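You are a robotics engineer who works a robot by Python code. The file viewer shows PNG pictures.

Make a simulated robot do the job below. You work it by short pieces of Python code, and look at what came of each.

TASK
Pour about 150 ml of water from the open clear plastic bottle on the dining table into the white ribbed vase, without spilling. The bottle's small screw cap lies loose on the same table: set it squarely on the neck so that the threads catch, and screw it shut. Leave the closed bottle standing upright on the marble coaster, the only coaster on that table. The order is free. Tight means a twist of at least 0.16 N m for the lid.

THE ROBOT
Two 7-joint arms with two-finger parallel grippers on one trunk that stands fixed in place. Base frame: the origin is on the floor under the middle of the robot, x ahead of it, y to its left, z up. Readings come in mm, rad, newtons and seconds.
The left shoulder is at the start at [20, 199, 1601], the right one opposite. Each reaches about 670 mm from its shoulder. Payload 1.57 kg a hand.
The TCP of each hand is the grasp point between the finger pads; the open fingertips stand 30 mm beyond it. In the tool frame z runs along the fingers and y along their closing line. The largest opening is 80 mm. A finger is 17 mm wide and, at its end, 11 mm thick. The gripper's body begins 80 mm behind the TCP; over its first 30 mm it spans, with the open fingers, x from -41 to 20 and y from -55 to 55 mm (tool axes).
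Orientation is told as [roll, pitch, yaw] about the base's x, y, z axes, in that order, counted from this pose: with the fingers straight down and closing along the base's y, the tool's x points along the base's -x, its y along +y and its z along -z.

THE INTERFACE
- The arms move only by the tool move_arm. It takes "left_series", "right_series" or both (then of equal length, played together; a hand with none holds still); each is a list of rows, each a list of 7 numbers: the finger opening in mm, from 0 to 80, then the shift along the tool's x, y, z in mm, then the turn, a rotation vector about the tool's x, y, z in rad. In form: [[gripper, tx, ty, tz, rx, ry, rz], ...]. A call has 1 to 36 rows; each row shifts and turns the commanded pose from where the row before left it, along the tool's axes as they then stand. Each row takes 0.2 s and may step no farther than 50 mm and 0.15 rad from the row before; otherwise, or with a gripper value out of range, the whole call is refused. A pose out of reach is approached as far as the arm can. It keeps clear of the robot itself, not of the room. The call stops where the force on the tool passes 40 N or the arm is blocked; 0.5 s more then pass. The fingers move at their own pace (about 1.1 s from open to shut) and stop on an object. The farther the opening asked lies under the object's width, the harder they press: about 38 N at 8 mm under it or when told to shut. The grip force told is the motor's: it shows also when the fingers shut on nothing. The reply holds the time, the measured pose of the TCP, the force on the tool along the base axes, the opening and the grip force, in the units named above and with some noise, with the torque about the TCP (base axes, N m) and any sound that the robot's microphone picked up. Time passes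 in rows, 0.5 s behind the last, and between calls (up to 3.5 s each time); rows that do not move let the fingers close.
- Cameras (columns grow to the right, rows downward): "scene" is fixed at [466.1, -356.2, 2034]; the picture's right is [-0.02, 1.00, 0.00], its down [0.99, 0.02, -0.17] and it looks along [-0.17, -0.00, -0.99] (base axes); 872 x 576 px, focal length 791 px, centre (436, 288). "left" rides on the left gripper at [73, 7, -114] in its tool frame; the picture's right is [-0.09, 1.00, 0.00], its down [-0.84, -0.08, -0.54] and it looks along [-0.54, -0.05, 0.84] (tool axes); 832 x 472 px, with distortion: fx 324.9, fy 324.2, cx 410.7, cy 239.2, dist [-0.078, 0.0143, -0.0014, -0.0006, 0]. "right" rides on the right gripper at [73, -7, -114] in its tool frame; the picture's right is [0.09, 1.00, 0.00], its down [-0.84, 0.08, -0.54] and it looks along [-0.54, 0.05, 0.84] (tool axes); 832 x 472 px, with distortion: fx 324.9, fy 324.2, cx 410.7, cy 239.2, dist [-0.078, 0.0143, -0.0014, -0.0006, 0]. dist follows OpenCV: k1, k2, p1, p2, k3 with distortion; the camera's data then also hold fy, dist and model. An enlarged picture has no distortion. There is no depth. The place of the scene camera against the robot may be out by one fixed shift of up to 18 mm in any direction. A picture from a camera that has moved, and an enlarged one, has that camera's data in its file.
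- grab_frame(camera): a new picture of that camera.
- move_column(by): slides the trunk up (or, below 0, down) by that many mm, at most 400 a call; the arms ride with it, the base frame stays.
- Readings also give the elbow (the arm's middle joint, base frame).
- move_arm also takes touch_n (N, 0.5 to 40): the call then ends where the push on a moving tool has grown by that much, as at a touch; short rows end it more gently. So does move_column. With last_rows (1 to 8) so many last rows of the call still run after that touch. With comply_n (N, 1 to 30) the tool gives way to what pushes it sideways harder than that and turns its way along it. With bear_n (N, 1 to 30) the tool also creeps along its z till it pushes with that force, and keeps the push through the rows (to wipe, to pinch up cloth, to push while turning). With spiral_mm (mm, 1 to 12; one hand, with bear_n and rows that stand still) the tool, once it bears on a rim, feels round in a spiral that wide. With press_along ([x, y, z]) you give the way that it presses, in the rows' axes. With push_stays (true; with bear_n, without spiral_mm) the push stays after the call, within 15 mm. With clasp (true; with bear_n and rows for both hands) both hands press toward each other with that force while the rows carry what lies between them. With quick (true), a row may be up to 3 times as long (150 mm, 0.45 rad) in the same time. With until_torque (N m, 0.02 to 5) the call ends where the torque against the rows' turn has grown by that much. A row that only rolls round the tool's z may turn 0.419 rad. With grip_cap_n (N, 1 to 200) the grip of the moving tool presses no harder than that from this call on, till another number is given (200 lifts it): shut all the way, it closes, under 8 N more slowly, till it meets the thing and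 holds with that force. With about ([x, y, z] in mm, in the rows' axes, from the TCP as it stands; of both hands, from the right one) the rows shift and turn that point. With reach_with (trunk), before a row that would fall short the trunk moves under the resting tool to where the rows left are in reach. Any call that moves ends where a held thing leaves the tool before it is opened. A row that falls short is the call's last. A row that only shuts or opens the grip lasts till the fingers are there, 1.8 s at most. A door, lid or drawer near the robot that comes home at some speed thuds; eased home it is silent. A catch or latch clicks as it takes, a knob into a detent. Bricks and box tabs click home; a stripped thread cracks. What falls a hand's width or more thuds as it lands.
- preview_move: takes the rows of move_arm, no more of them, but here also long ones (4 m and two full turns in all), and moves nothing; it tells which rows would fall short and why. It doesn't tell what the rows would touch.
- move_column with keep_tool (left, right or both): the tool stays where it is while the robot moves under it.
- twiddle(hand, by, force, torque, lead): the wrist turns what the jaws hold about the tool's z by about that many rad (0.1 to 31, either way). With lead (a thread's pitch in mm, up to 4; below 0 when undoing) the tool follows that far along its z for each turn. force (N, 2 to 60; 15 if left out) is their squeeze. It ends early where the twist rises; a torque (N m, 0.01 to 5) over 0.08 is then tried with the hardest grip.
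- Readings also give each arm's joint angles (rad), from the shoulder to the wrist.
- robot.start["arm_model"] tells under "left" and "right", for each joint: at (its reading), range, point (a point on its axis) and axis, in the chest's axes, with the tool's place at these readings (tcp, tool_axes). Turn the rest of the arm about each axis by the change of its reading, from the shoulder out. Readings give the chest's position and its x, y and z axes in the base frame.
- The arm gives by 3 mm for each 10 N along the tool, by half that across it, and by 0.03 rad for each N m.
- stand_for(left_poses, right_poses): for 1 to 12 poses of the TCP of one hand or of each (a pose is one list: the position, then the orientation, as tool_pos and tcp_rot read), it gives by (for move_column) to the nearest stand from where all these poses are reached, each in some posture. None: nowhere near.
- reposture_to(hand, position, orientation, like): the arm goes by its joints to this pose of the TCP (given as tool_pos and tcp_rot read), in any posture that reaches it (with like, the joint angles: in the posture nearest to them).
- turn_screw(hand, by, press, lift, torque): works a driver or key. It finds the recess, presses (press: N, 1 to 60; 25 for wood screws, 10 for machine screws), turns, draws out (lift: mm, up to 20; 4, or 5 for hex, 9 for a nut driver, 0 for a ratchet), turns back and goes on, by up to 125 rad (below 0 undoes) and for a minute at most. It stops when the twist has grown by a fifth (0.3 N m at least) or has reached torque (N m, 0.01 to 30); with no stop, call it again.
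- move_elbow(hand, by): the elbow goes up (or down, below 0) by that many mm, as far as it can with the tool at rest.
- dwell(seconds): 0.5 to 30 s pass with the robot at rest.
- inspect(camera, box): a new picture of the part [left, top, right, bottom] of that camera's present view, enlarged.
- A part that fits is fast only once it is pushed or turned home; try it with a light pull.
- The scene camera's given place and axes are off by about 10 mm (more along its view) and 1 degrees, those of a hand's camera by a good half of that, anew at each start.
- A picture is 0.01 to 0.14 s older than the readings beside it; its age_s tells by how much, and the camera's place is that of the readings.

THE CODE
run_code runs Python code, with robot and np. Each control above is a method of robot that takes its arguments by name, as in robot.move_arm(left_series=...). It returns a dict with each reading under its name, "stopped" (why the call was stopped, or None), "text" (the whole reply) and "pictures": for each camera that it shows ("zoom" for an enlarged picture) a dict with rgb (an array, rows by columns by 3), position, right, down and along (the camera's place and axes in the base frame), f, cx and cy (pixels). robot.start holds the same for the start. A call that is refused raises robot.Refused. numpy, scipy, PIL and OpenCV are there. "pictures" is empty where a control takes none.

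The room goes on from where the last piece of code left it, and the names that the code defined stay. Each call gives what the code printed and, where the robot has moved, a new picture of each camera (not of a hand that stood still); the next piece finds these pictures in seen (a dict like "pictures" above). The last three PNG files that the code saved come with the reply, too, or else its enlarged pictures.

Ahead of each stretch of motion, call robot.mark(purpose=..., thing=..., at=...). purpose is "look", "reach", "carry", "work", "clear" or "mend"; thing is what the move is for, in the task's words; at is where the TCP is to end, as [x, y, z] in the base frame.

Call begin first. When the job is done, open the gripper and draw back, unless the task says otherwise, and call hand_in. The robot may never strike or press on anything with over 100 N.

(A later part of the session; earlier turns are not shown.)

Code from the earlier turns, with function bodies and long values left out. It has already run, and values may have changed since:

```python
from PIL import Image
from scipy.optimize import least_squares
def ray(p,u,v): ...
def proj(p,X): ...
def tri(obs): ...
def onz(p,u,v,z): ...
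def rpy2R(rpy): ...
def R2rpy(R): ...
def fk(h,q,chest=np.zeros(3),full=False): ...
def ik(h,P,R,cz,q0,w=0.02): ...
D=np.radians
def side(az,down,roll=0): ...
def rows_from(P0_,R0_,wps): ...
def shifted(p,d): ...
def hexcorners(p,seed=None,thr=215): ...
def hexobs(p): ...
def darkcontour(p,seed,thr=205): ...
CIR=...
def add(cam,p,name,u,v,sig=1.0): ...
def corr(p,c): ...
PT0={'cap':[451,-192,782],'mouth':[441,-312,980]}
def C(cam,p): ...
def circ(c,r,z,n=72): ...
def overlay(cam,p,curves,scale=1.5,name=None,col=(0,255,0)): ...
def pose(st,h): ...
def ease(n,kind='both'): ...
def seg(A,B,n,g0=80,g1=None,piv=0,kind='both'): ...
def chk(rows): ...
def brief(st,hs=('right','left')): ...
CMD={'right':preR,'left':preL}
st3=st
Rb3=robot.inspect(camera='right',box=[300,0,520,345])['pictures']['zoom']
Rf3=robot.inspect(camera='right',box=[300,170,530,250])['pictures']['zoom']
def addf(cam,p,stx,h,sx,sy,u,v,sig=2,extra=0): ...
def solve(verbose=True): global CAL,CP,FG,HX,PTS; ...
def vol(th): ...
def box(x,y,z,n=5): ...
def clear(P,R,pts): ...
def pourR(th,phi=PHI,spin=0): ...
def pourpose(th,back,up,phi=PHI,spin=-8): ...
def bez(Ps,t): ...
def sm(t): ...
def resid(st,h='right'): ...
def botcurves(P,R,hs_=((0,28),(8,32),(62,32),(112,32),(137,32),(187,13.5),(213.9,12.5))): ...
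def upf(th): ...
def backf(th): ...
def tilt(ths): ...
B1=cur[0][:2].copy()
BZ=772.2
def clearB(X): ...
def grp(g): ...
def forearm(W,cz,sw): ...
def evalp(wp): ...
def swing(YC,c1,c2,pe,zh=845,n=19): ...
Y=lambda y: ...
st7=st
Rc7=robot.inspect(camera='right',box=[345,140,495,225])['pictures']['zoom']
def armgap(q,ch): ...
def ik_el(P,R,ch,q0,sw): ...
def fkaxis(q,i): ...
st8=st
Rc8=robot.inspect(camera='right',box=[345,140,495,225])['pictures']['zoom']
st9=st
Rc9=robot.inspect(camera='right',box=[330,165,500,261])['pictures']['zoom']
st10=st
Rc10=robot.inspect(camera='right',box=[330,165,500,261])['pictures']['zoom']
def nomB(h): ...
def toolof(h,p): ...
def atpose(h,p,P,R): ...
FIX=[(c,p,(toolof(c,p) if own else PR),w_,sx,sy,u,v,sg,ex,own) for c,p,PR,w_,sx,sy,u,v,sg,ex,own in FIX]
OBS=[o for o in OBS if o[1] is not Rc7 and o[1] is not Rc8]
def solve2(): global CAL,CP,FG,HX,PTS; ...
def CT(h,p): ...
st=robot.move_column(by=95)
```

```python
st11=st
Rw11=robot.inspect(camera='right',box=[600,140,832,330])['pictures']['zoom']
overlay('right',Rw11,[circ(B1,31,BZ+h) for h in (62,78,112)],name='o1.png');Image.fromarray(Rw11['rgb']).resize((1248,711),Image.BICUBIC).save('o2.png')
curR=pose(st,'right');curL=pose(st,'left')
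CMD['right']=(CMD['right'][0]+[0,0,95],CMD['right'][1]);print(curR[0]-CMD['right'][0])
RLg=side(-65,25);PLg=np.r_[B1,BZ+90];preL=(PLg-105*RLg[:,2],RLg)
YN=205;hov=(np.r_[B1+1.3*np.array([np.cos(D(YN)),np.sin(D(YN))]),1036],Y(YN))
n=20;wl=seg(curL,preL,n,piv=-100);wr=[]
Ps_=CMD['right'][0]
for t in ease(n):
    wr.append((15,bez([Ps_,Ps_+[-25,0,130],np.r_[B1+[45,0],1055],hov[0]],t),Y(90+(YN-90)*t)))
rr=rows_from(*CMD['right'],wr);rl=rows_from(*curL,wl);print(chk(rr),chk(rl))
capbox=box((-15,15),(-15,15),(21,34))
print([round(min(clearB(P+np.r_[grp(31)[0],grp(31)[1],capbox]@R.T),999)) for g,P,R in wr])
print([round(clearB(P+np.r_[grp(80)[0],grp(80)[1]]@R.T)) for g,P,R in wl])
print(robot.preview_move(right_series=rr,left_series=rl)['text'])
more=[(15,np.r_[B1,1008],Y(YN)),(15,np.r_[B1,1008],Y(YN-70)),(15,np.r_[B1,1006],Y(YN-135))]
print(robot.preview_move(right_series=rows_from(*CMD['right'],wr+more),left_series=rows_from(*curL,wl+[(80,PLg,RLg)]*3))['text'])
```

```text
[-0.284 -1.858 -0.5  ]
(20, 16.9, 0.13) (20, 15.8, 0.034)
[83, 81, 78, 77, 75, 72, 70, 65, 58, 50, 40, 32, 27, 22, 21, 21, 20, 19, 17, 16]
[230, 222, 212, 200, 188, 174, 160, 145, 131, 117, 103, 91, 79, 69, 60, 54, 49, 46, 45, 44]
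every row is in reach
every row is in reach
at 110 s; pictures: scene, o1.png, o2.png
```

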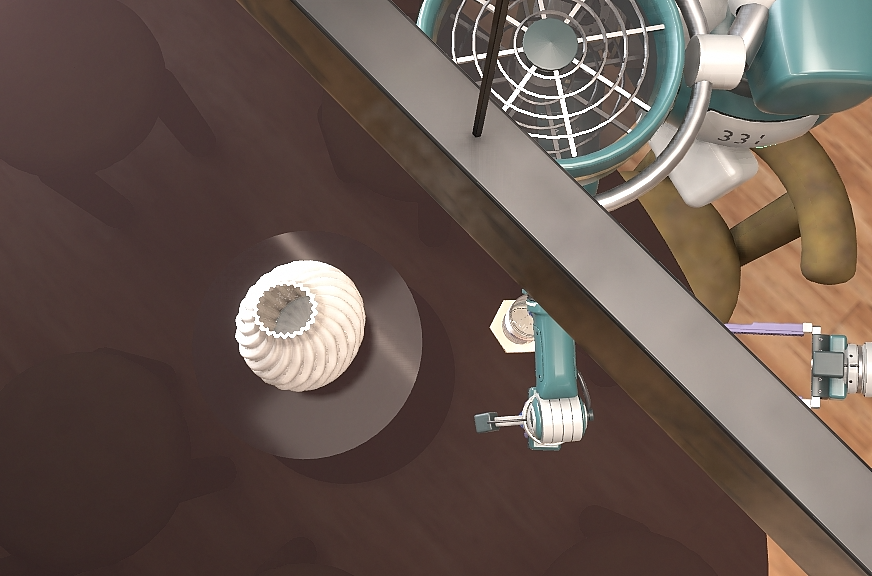

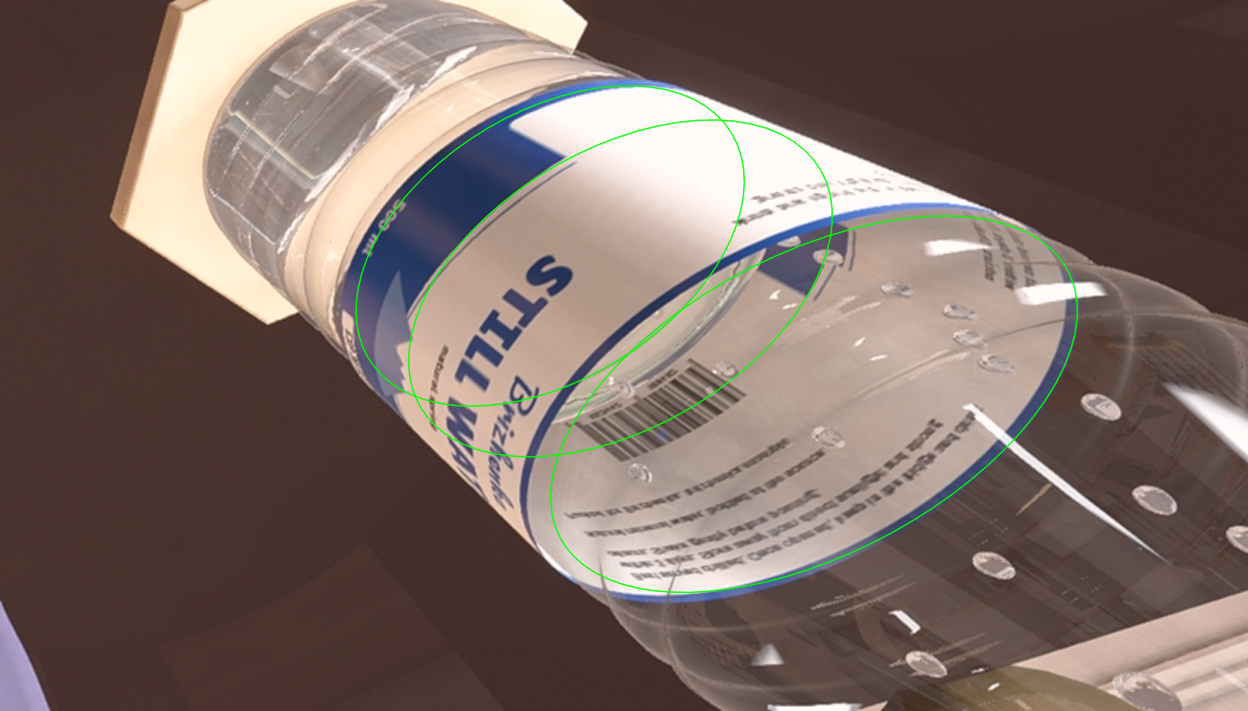

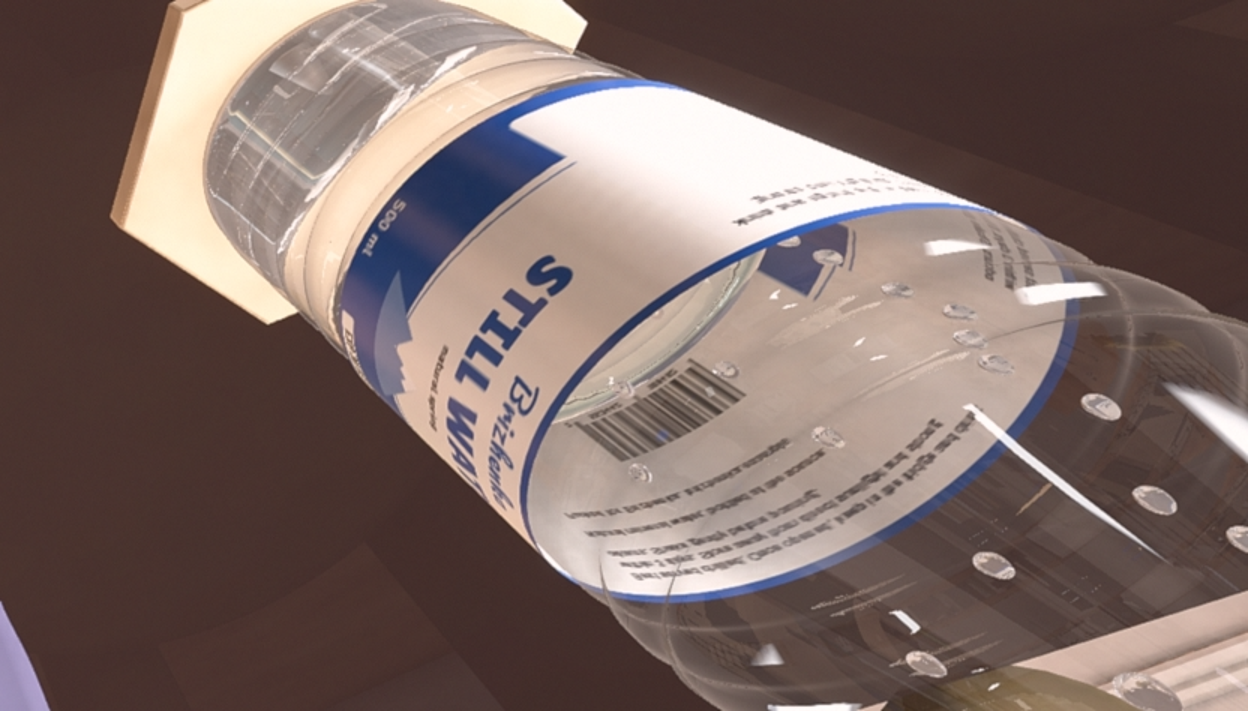

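```python
robot.mark(purpose='carry',thing='screw cap, to the neck of the bottle (left hand reaches to hold the bottle)',at=[float(x) for x in hov[0]])
st=robot.move_arm(right_series=rr,left_series=rl);CMD['right']=hov;CMD['left']=preL;brief(st);print(resid(st)[:2],resid(st,'left')[:2])
st12=st
Ln12=robot.inspect(camera='left',box=[360,300,500,380])['pictures']['zoom']
Rn12=robot.inspect(camera='right',box=[330,140,500,260])['pictures']['zoom']
Lb12=robot.inspect(camera='left',box=[300,20,540,260])['pictures']['zoom']
```

```text
t 114.9 stopped None chest [0.3, -0.4, 1281.9]
right [290.1, -196.9, 1035.3] [0.004, -0.001, -2.707] F [0.0, 0.3, -0.6] T [-0.02, -0.01, 0.03] w 30.7 18.4 q [1.054, 0.935, -1.114, 2.108, -1.817, 1.749, 0.646] el [163.6, -378.9, 1213.7]
left [251.4, -110.3, 907.2] [0.007, -1.134, -1.143] F [-0.4, 0.5, 0.6] T [0.06, 0.01, 0.03] w 80.0 0.1 q [-0.028, 0.206, -0.878, 1.648, 0.709, -0.419, -0.672] el [30.3, 227.2, 1041.5]
(array([-1. , -0.2, -0.7]), array([-0.23, -0.04, -0.1 ])) (array([-0.7, -0.3,  0.6]), array([ 0.1 , -0.14, -0.13]))
at 115 s; pictures: scene, right, left, 154_zoom.png, 155_zoom.png, 156_zoom.png
```

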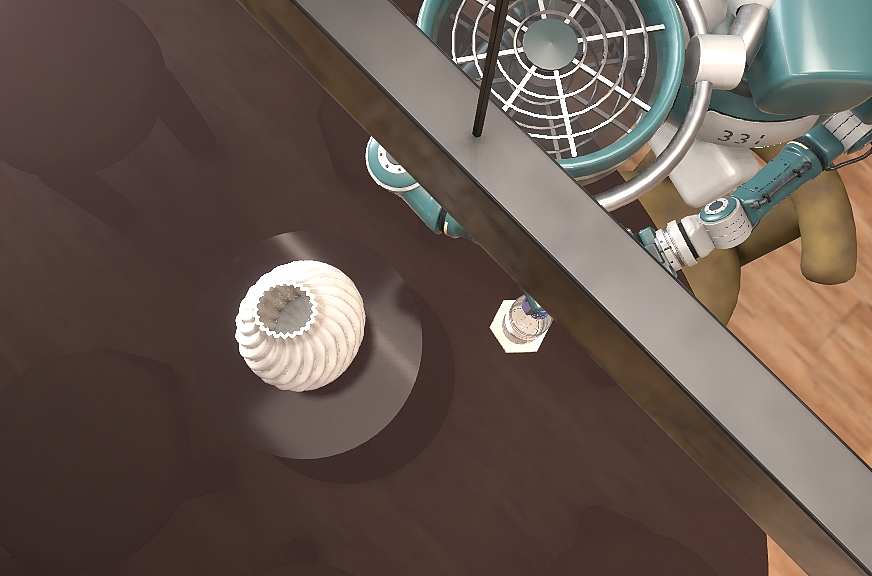

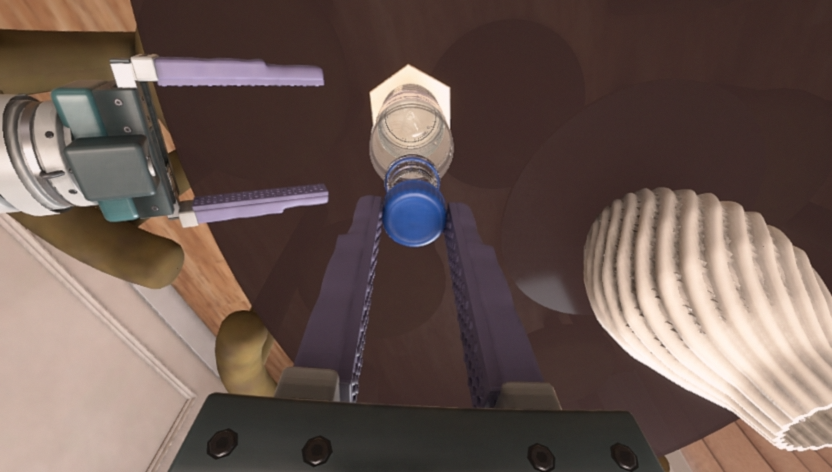

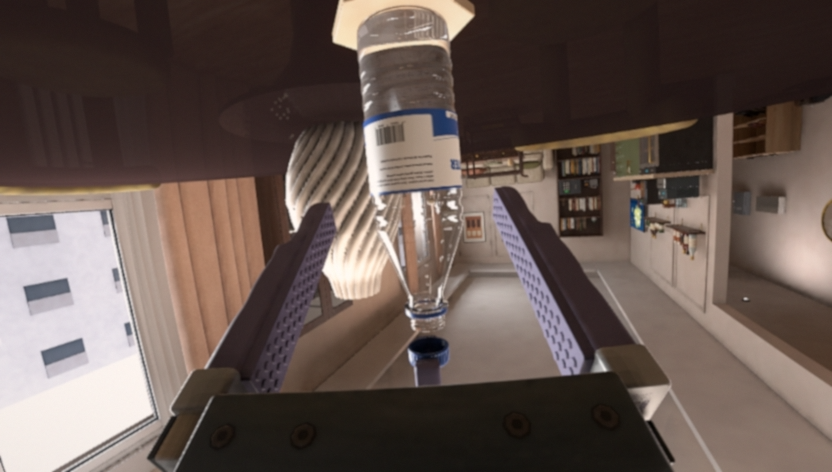

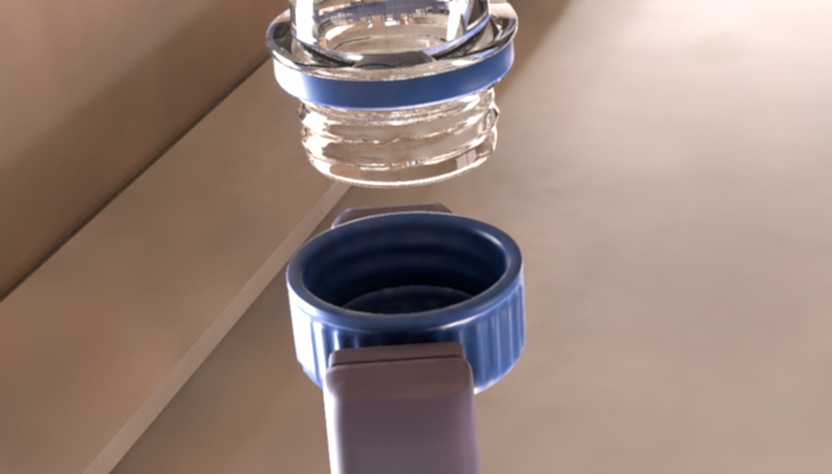

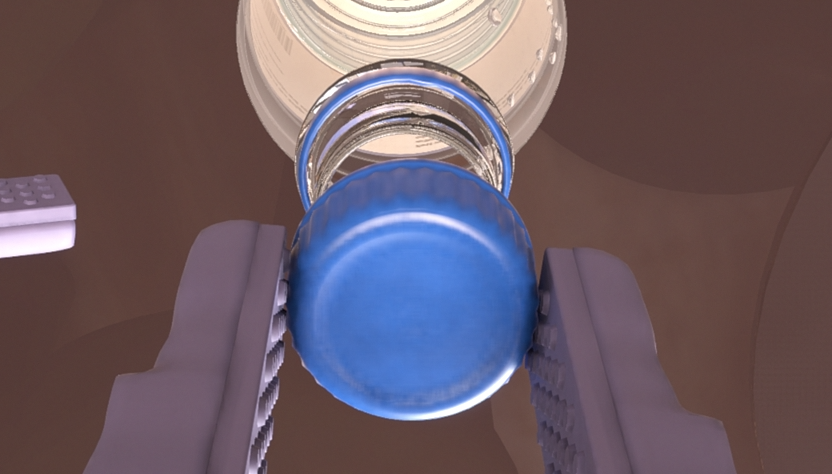

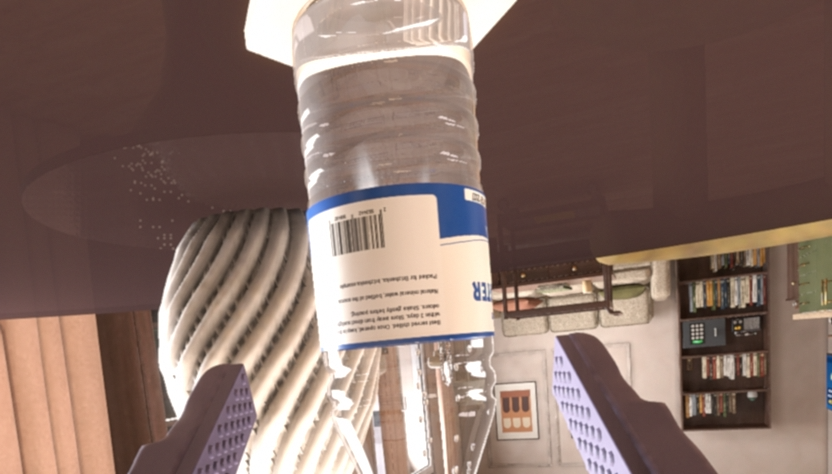

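```python
PR,RR=pose(st12,'right');PL,RL_=pose(st12,'left')
cR=lambda p,s_: corr(atpose('right',p,*pose(s_,'right')),CAL['right'])
cL=lambda p,s_: corr(atpose('left',p,*pose(s_,'left')),CAL['left'])
def ext(q,c,r,z):
    uv=proj(q,circ(c,r,z,361));return np.array([uv[:,0].min(),uv[:,0].max(),uv[:,1].min(),uv[:,1].max()])
qR,qL=cR(Rn12,st12),cL(Ln12,st12)
def f(x):
    nc,zf,rf,zt,rt,cc,zc,rc,dl=x[:2],x[2],x[3],x[4],x[5],x[6:8],x[8],x[9],x[10:13]
    q2=dict(qL);q2['position']=qL['position']+dl
    r_=list(ext(qR,nc,rf,zf)[:3]-[296,515,59])+list(ext(q2,nc,rf,zf)[:2]-[266,519])+[(proj(q2,circ(nc,rf,zf,361))[:,1].max()-76)/4]
    r_+=list((ext(q2,nc,rt,zt)[[0,1,3]]-[307,494,186])/[2,2,1])
    r_+=list(ext(q2,cc,rc,zc)-[287,523,212,331])
    r_+=[ext(qR,cc,rc,zc)[2]-158.5]+list(ext(qR,cc,15.3,zc+10.3)[[0,1,3]]-[288,539,419])
    r_+=list(dl/1.5)+[(zt-zf-17.5)/1.5,(zc-(PR[2]-33.2))/.7,(rc-15.3)/.3]
    return r_
so=least_squares(f,[*B1,968,16.5,986,12.5,*B1,1002,15.4,0,0,0]);x=so.x;print(x,np.round(so.fun,1))
print('cap-neck',x[6:8]-x[:2],'gap',x[8]-x[4],'cap in tool',RR.T@(np.r_[x[6:8],x[8]]-PR))
NK=x[:2].copy();ZT=x[4];CAPT=RR.T@(np.r_[x[6:8],x[8]]-PR)
qB=cL(Lb12,st12)
for h,(u0,u1,v) in {62:(307,486,208),112:(321,493,338)}.items():
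    o,d0=ray(qB,u0,v);o,d1=ray(qB,u1,v);d_=d0+d1;n_=np.array([-d_[1],d_[0]]);n_/=np.linalg.norm(n_)
    print(h,'bottle axis off B1 (left +)',n_@(o[:2]-B1),'off NK',n_@(o[:2]-NK),'dl',n_@x[10:12])
```

```text
[ 291.872 -195.513  968.944   16.419  984.966   12.241  291.176 -196.524 1002.148   15.801   -0.772   -0.087    0.548] [ 0.  -0.   0.1 -0.4 -0.3 -0.2  0.8  0.8  0.  -1.4  1.2  3.4 -2.9  0.4 -0.5  0.5 -0.6 -0.5 -0.1  0.4 -1.   0.1  1.7]
cap-neck [-0.696 -1.011] gap 17.181831072612226 cap in tool [ 1.167 -0.02  33.151]
62 bottle axis off B1 (left +) 0.7964038447077265 off NK 0.9100279061045815 dl -0.7410582217935743
112 bottle axis off B1 (left +) 0.45455496505133264 off NK 0.5693610080216526 dl -0.7414007481756668
at 115 s; pictures: none, as the robot has not moved
```

```python
errL=PL-CMD['left'][0]
tgtL=(PLg+.6*RLg[:,1]-.5*errL,RLg)
wl=seg(CMD['left'],tgtL,9)+[(80,*tgtL),(40,*tgtL)]
rl=rows_from(*CMD['left'],wl);t_=robot.preview_move(left_series=rl)['text'];print(t_);assert t_.startswith('every')
robot.mark(purpose='reach',thing='bottle, to hold it while the cap is screwed on',at=[float(x) for x in tgtL[0]])
st=robot.move_arm(left_series=rl,grip_cap_n=20);CMD['left']=tgtL;brief(st);print(resid(st)[:2],resid(st,'left')[:2],st.get('left_mean force'))
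st13=st
Rn13=robot.inspect(camera='right',box=[330,140,500,260])['pictures']['zoom']
Sn13=robot.inspect(camera='scene',box=[480,280,570,360])['pictures']['zoom']
```

```text
every row is in reach
t 118.6 stopped None chest [0.3, -0.4, 1281.9]
right [290.3, -196.8, 1035.5] [0.004, -0.001, -2.707] F [0.5, -1.1, 0.7] T [0.01, -0.02, 0.01] w 30.7 19.1 q [1.056, 0.935, -1.114, 2.107, -1.817, 1.749, 0.648] el [163.0, -379.1, 1211.2]
left [293.5, -196.5, 864.8] [-0.009, -1.134, -1.127] F [-0.2, 0.3, 0.1] T [0.01, 0.02, 0.02] w 63.4 19.2 q [0.483, -0.129, -1.47, 0.833, 1.208, 0.068, -0.644] el [132.6, 142.6, 1075.9]
(array([-0.8, -0.1, -0.5]), array([-0.23, -0.04, -0.1 ])) (array([ 0.3, -0.7,  2.9]), array([-0.07,  0.21, -0.04])) [0.03, -0.01, -0.06]
at 119 s; pictures: scene, left, 160_zoom.png, 161_zoom.png
```

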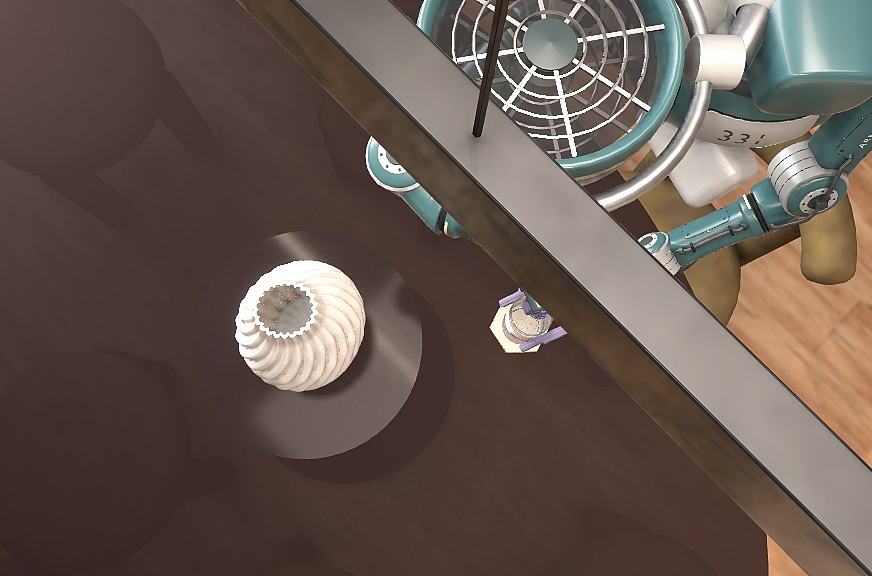

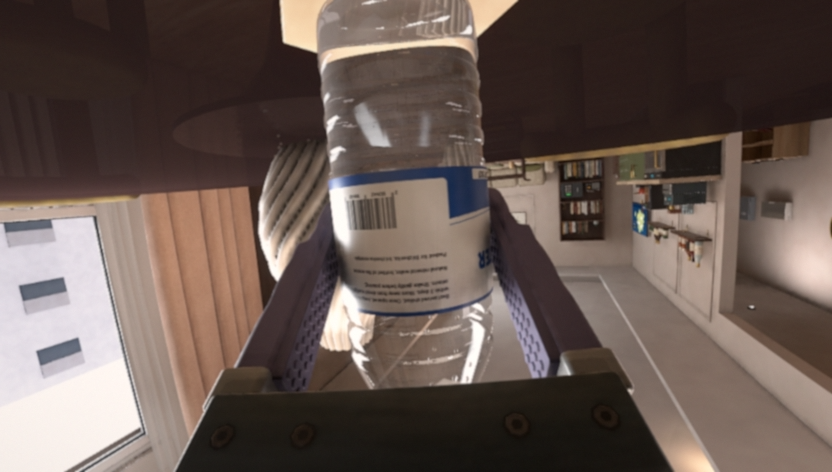

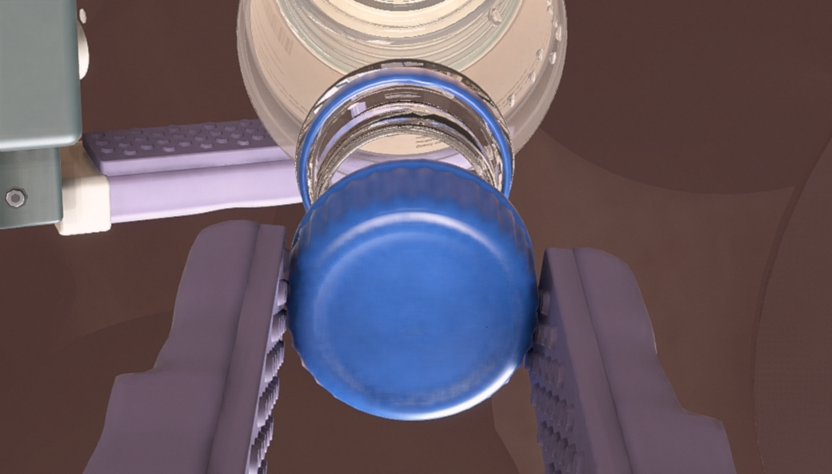

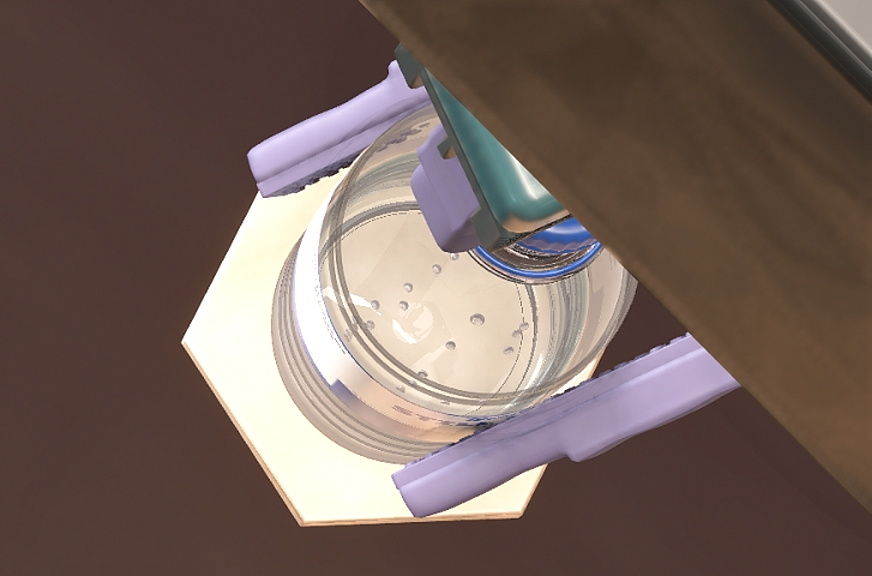

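```python
xy=CMD['right'][0][:2]+[.7,1.0]
wp=[(15,np.r_[xy,z],Y(YN)) for z in (1033,1028,1024,1021,1019,1017.5,1016,1014.5,1013,1011.5,1010,1008.5,1007)]
robot.mark(purpose='carry',thing='screw cap, set squarely on the neck',at=[float(xy[0]),float(xy[1]),1012.])
st=robot.move_arm(right_series=rows_from(*CMD['right'],wp),touch_n=3);brief(st);print([l for l in st['text'].split('\n') if 'sound' in l or 'hear' in l])
st14=st
Rn14=robot.inspect(camera='right',box=[330,140,500,260])['pictures']['zoom']
```

```text
t 121.4 stopped stopped in row 12 (right hand): the force on the tool changed by as much as was asked; the commanded pose now lies on the row's line, as far along as the tool got chest [0.3, -0.4, 1281.9]
right [291.3, -195.9, 1013.5] [0.002, -0.001, -2.707] F [-1.1, 0.3, 0.6] T [-0.01, 0.0, -0.02] w 30.7 18.8 q [1.004, 0.925, -1.147, 2.08, -1.881, 1.695, 0.632] el [161.6, -376.1, 1205.7]
left [293.5, -196.4, 864.9] [-0.01, -1.134, -1.125] F [1.3, -0.5, 0.2] T [0.03, 0.07, -0.01] w 63.4 19.3 q [0.485, -0.129, -1.471, 0.834, 1.208, 0.07, -0.642] el [132.6, 142.6, 1075.9]
[]
at 121 s; pictures: scene, right, 164_zoom.png
```

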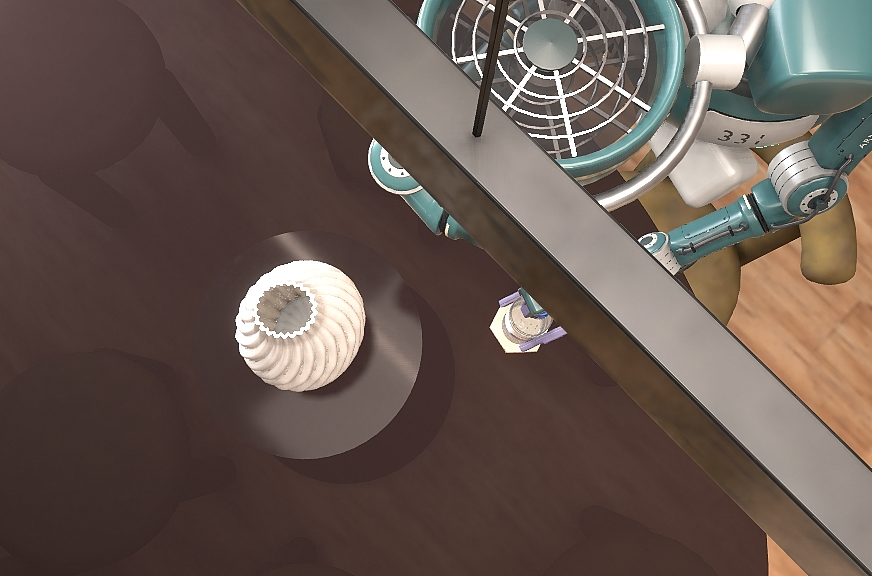

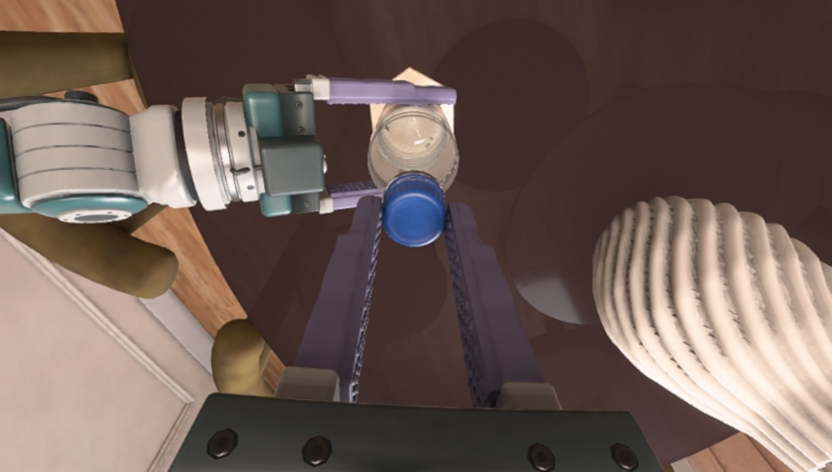

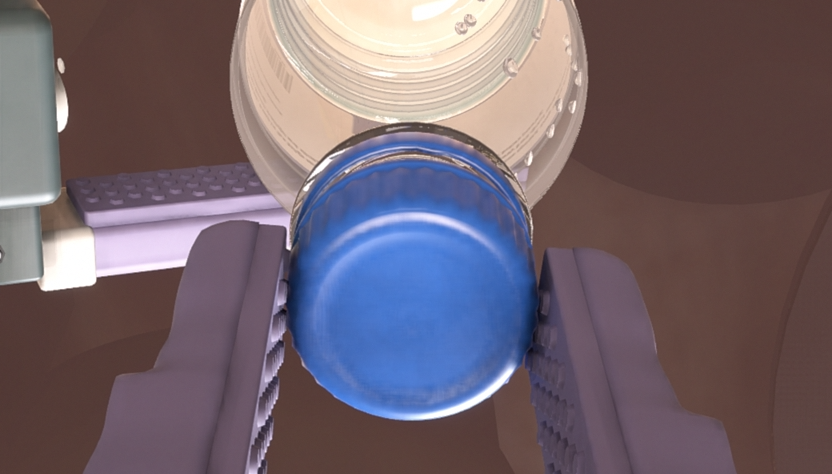

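```python
robot.mark(purpose='work',thing='screw cap, turned clockwise so that the threads catch',at=[291.9,-195.5,1012.])
rows=[[15,0,0,0,0,0,0]]*2+[[15,0,0,0,0,0,a] for a in [.07,.12]+[.148]*14+[.1]]
st=robot.move_arm(right_series=rows,bear_n=4,about=[1.1,0,0],until_torque=0.2);print(st['text'])
st15=st
Rn15=robot.inspect(camera='right',box=[330,140,500,260])['pictures']['zoom']
```

```text
t: 125.7
left_tool_pos: [293.5, -196.7, 864.8]
left_tcp_rot: [-0.008, -1.133, -1.127]
left_wrist_force: [-0.7, 0.5, 1.5]
left_wrist_torque: [0.07, 0.01, -0.04]
left_width: 63.4
left_grip_force: 18.3
left_joint angles: [0.483, -0.131, -1.468, 0.833, 1.206, 0.066, -0.646]
left_elbow: [132.6, 142.6, 1075.9]
right_tool_pos: [293.9, -192.7, 1011.1]
right_tcp_rot: [-0.003, 0.002, 1.213]
right_wrist_force: [-1.0, -0.1, 4.3]
right_wrist_torque: [-0.01, 0.0, 0.03]
right_width: 30.7
right_grip_force: 18.6
right_joint angles: [0.805, 0.84, -0.899, 2.073, -1.984, 1.838, 2.936]
right_elbow: [158.5, -363.5, 1173.3]
right joints allow a turn about the tool's z of: [0.175, -5.934]
trunk travel left (down, up): [-657.0, 583.0]
chest position: [0.4, -0.5, 1282.0]
chest axes: [[1.0, 0.0, 0.0001], [0.0, 1.0, -0.0002], [-0.0001, 0.0002, 1.0]]
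at 126 s; pictures: scene, right, 167_zoom.png
```

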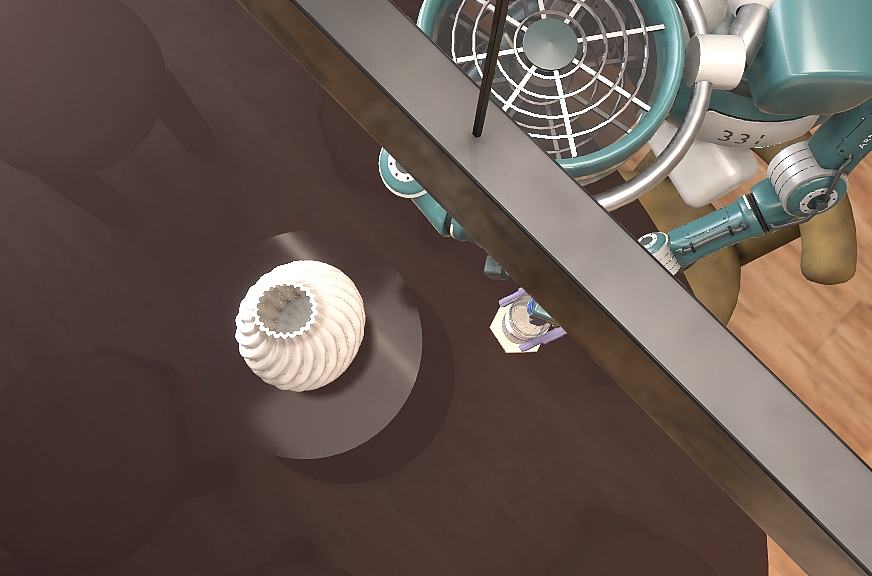

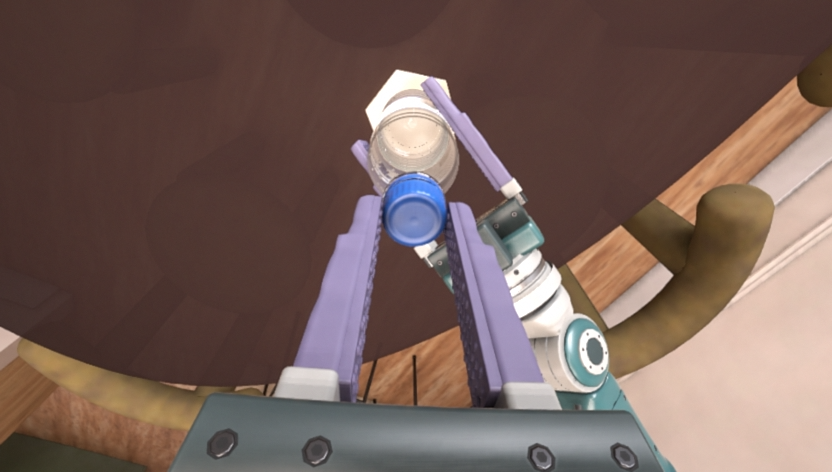

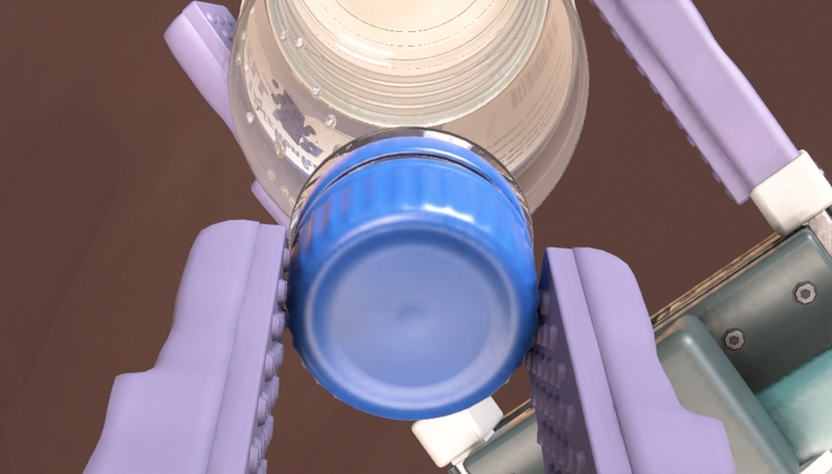

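```python
P,R=pose(st15,'right')
sh=R.T@(np.array([292.6,-194.9,1011.3])-P);print(sh)
rows=[[40,0,0,0,0,0,0],[40,*map(float,sh),0,0,-.1]]+[[40,0,0,0,0,0,-a] for a in [.25]+[.4]*7+[.25,.1]]
t_=robot.preview_move(right_series=rows)['text'];print(t_);assert t_.startswith('every')
robot.mark(purpose='work',thing='screw cap, screwed shut',at=[292.6,-194.9,1009.])
st=robot.move_arm(right_series=rows);brief(st)
st16=st
Rn16=robot.inspect(camera='right',box=[330,140,500,260])['pictures']['zoom']
print('cap top centre would be at',proj(CT('right',Rn16),[[0,0,21]]))
overlay('right',atpose('right',Rn16,np.zeros(3),np.eye(3)),[circ([0,0],15.6,33.2),circ([0,0],15.3,22.9),circ([0,0],.3,21)],name='o1.png')
```

```text
[ 2.516  0.447 -0.196]
every row is in reach
t 129.3 stopped None chest [0.3, -0.5, 1281.9]
right [292.5, -198.1, 1010.3] [0.0, -0.003, -1.57] F [0.1, -0.4, -0.8] T [-0.03, 0.01, 0.03] w 39.8 0.1 q [1.045, 0.939, -1.208, 2.075, -1.871, 1.655, -0.504] el [162.7, -380.3, 1207.6]
left [293.7, -196.6, 864.8] [-0.009, -1.133, -1.128] F [-0.1, -0.9, 1.7] T [0.01, -0.01, -0.01] w 63.4 18.7 q [0.483, -0.131, -1.466, 0.833, 1.206, 0.066, -0.648] el [132.6, 142.6, 1075.9]
cap top centre would be at [[412.585 329.431]]
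at 129 s; pictures: scene, right, o1.png
```

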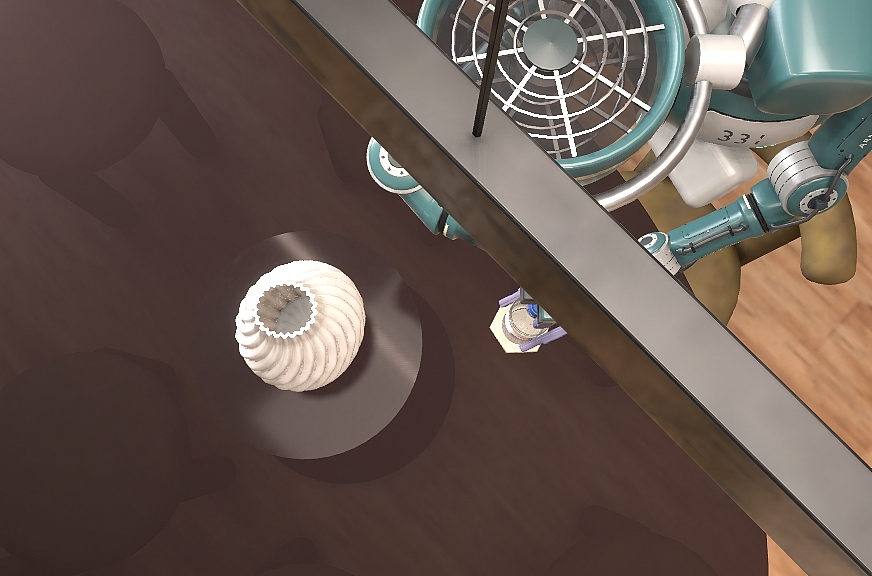

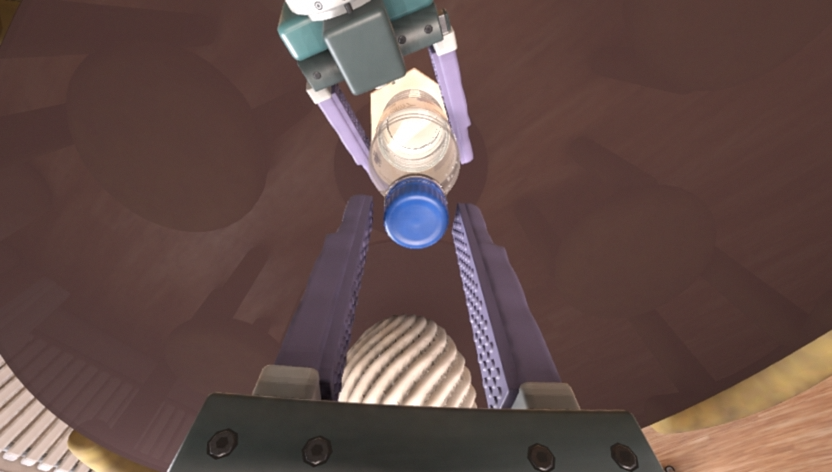

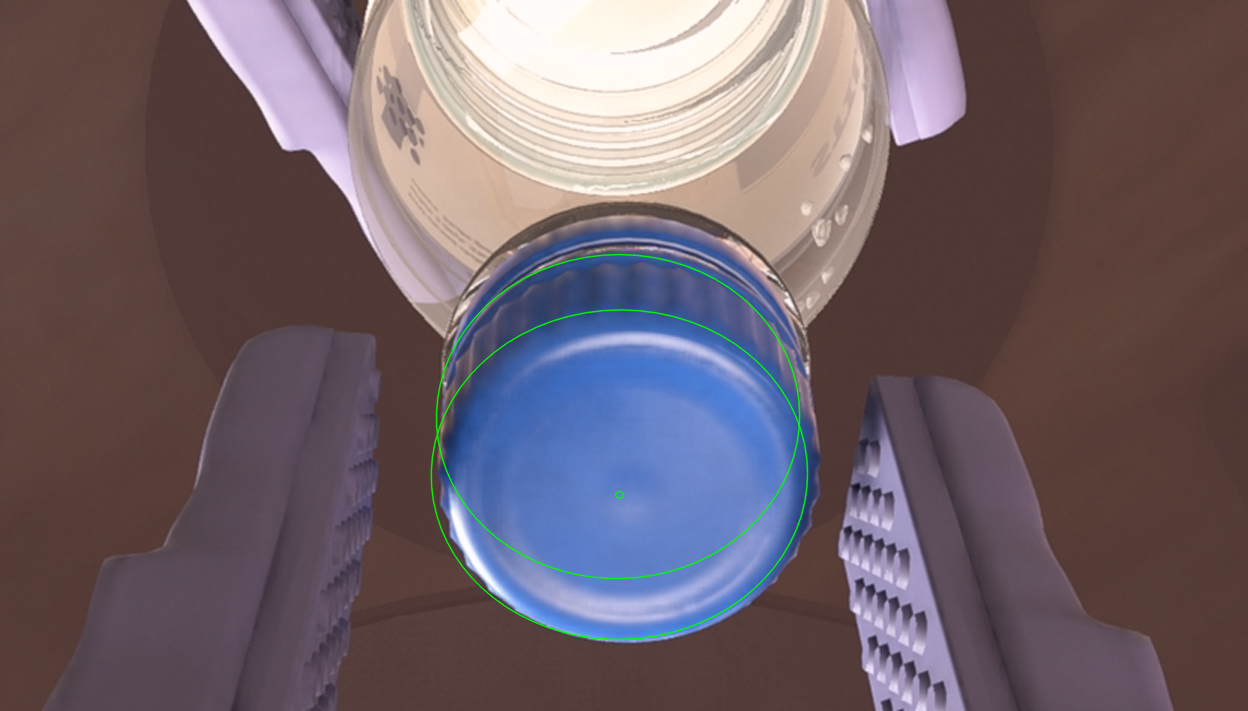

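```python
robot.mark(purpose='work',thing='screw cap, screwed shut',at=[292.6,-196.,1008.])
st=robot.twiddle(hand='right',by=14,force=15,torque=0.26,lead=2.7);print(st['text'])
st17=st
Rn17=robot.inspect(camera='right',box=[330,140,500,260])['pictures']['zoom']
Ll17=robot.grab_frame(camera='left')
```

```text
t: 144.9
left_tool_pos: [293.7, -196.4, 864.8]
left_tcp_rot: [-0.003, -1.136, -1.133]
left_wrist_force: [0.5, 0.7, 0.2]
left_mean force: [-0.45, 0.45, 1.89]
left_wrist_torque: [0.01, -0.11, 0.0]
left_width: 63.0
left_grip_force: 18.2
left_joint angles: [0.483, -0.129, -1.47, 0.833, 1.206, 0.072, -0.646]
left_elbow: [132.6, 142.6, 1075.9]
right_tool_pos: [293.0, -196.0, 1009.0]
right_tcp_rot: [0.001, 0.005, 3.035]
right_wrist_force: [0.6, 0.4, -0.5]
right_mean force: [0.49, 0.05, -0.02]
right_wrist_torque: [0.03, 0.02, -0.03]
right_width: 47.6
right_grip_force: 0.0
right_joint angles: [0.908, 0.899, -1.042, 2.077, -1.932, 1.742, 1.145]
right_elbow: [160.1, -370.0, 1190.4]
trunk travel left (down, up): [-657.0, 583.0]
chest position: [0.4, -0.4, 1281.9]
chest axes: [[1.0, 0.0, 0.0001], [0.0, 1.0, 0.0], [-0.0001, 0.0, 1.0]]
fingers rolled: 2.409
strokes: 3
stopped: the twist at the wrist rose to the torque asked for
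at 145 s; pictures: scene, right, 174_zoom.png
```

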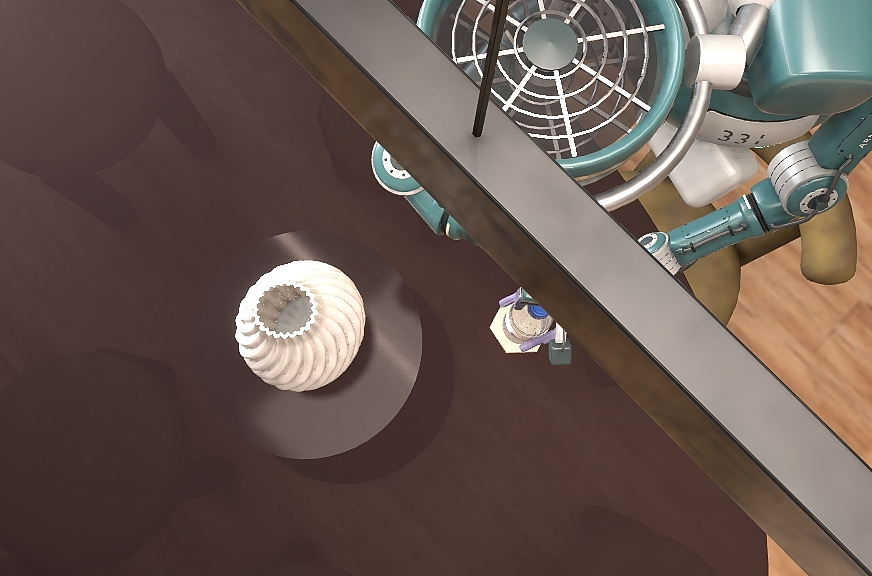

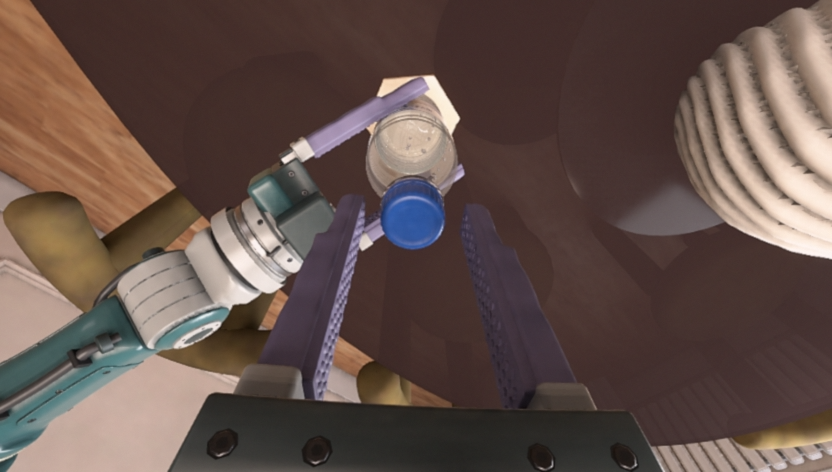

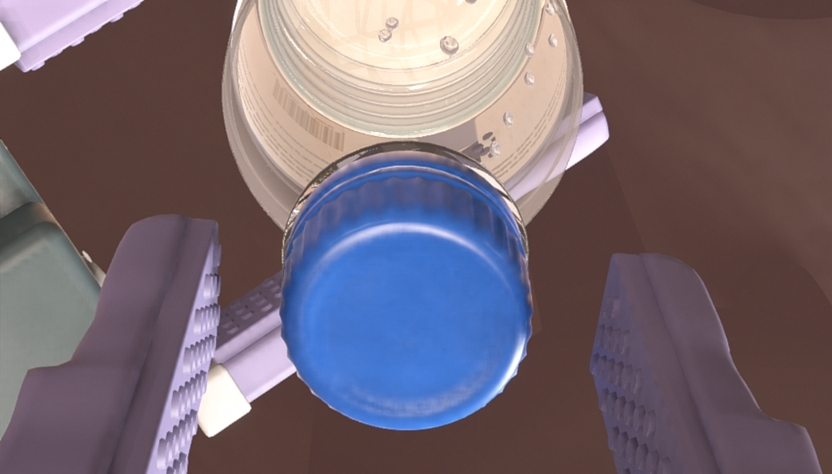

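```python
Rz17=robot.inspect(camera='right',box=[372,165,456,213])['pictures']['zoom']
Rz17b=robot.inspect(camera='right',box=[365,170,465,255])['pictures']['zoom']
Sz17=robot.inspect(camera='scene',box=[510,290,570,335])['pictures']['zoom']
```

```text
at 145 s; pictures: 177_zoom.png, 178_zoom.png, 179_zoom.png
```

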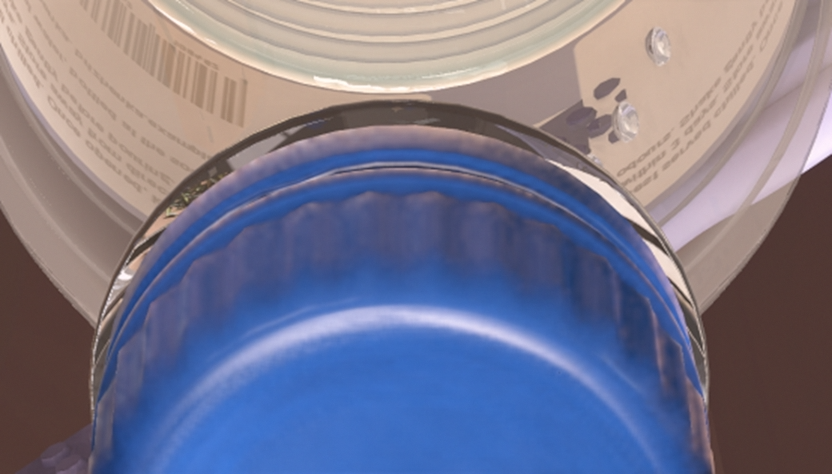

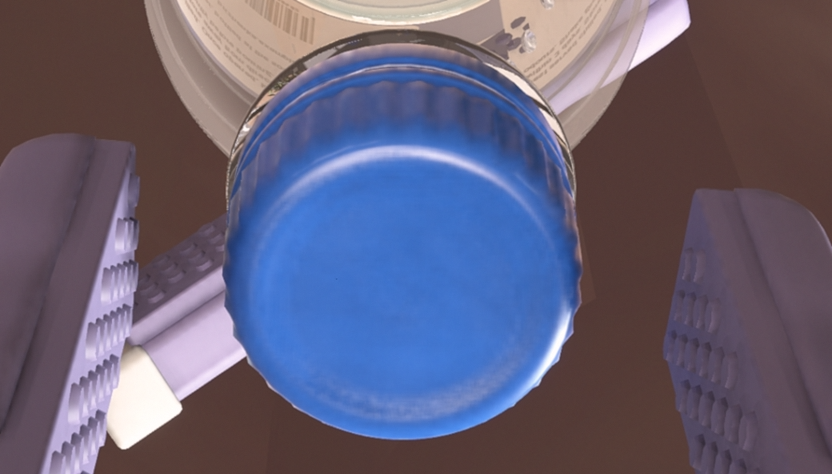

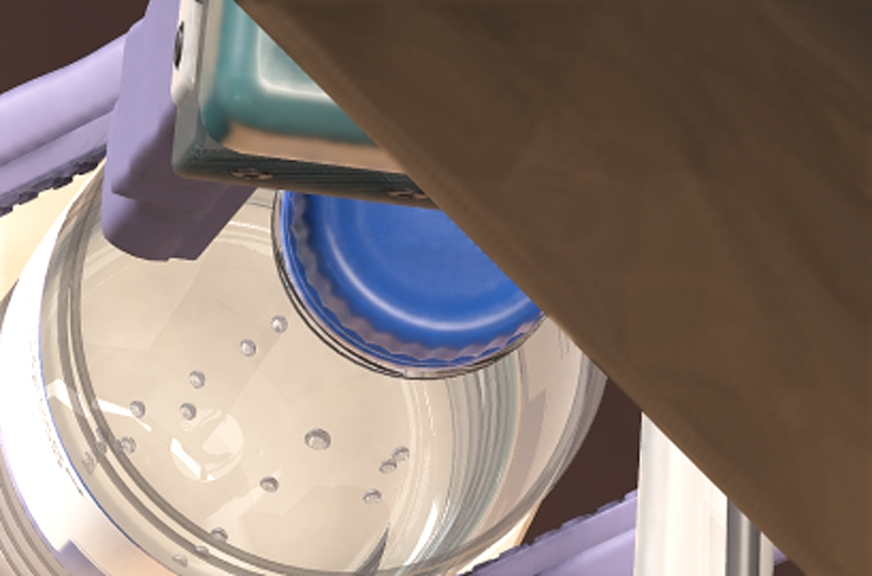

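```python
curR=pose(st17,'right');curL=pose(st17,'left')
endR=np.array([375,-255,1062]);endL=(curL[0]-115*curL[1][:,2],curL[1])
n=11
wr=[(48,*curR)]+[(48+32*sm(t/.6),bez([curR[0],curR[0]+[0,0,55],endR+[-35,25,0],endR],t),curR[1]) for t in ease(n)]
wl=[(80,*curL)]+seg(curL,endL,n)
rr=rows_from(*curR,wr);rl=rows_from(*curL,wl);rr[0]=[47.6,0,0,0,0,0,0];rl[0]=[80,0,0,0,0,0,0]
print(chk(rr),chk(rl),[round(clearB(P+grp(g)[0]@R.T-[0,0,4])) for g,P,R in wr])
t_=robot.preview_move(right_series=rr,left_series=rl)['text'];print(t_);assert t_.startswith('every')
robot.mark(purpose='clear',thing='closed bottle on the marble coaster',at=[float(x) for x in endL[0]])
st=robot.move_arm(left_series=[rl[0]]);brief(st,('left',));assert st['left_width']>78
st=robot.move_arm(right_series=rr[1:],left_series=rl[1:]);brief(st)
Lz=robot.inspect(camera='left',box=[375,280,475,337])['pictures']['zoom']
Lz2=robot.inspect(camera='left',box=[280,0,560,345])['pictures']['zoom']
Sz=robot.inspect(camera='scene',box=[190,215,600,486])['pictures']['zoom']
```

```text
(12, 15.3, 0.0) (12, 13.6, 0.0) [9, 11, 13, 21, 29, 37, 43, 50, 58, 67, 74, 79]
every row is in reach
t 145.7 stopped None chest [0.3, -0.4, 1281.9]
left [293.6, -196.5, 864.9] [-0.003, -1.136, -1.133] F [0.7, -0.2, 0.1] T [0.01, 0.01, 0.04] w 79.9 0.1 q [0.483, -0.131, -1.47, 0.833, 1.206, 0.072, -0.646] el [132.6, 142.6, 1075.9]
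t 148.4 stopped None chest [0.3, -0.4, 1281.6]
right [375.8, -254.6, 1061.8] [-0.001, 0.004, 3.036] F [1.3, 0.2, 0.3] T [-0.02, 0.01, 0.01] w 79.3 0.2 q [1.196, 0.864, -1.065, 1.602, -1.812, 1.784, 0.754] el [182.2, -365.5, 1229.9]
left [249.2, -101.3, 910.3] [-0.019, -1.131, -1.118] F [0.0, 0.5, 0.5] T [0.02, 0.02, 0.02] w 79.9 0.0 q [-0.059, 0.223, -0.84, 1.702, 0.731, -0.459, -0.695] el [22.7, 232.6, 1043.2]
at 148 s; pictures: scene, right, left, 183_zoom.png, 184_zoom.png, 185_zoom.png
```

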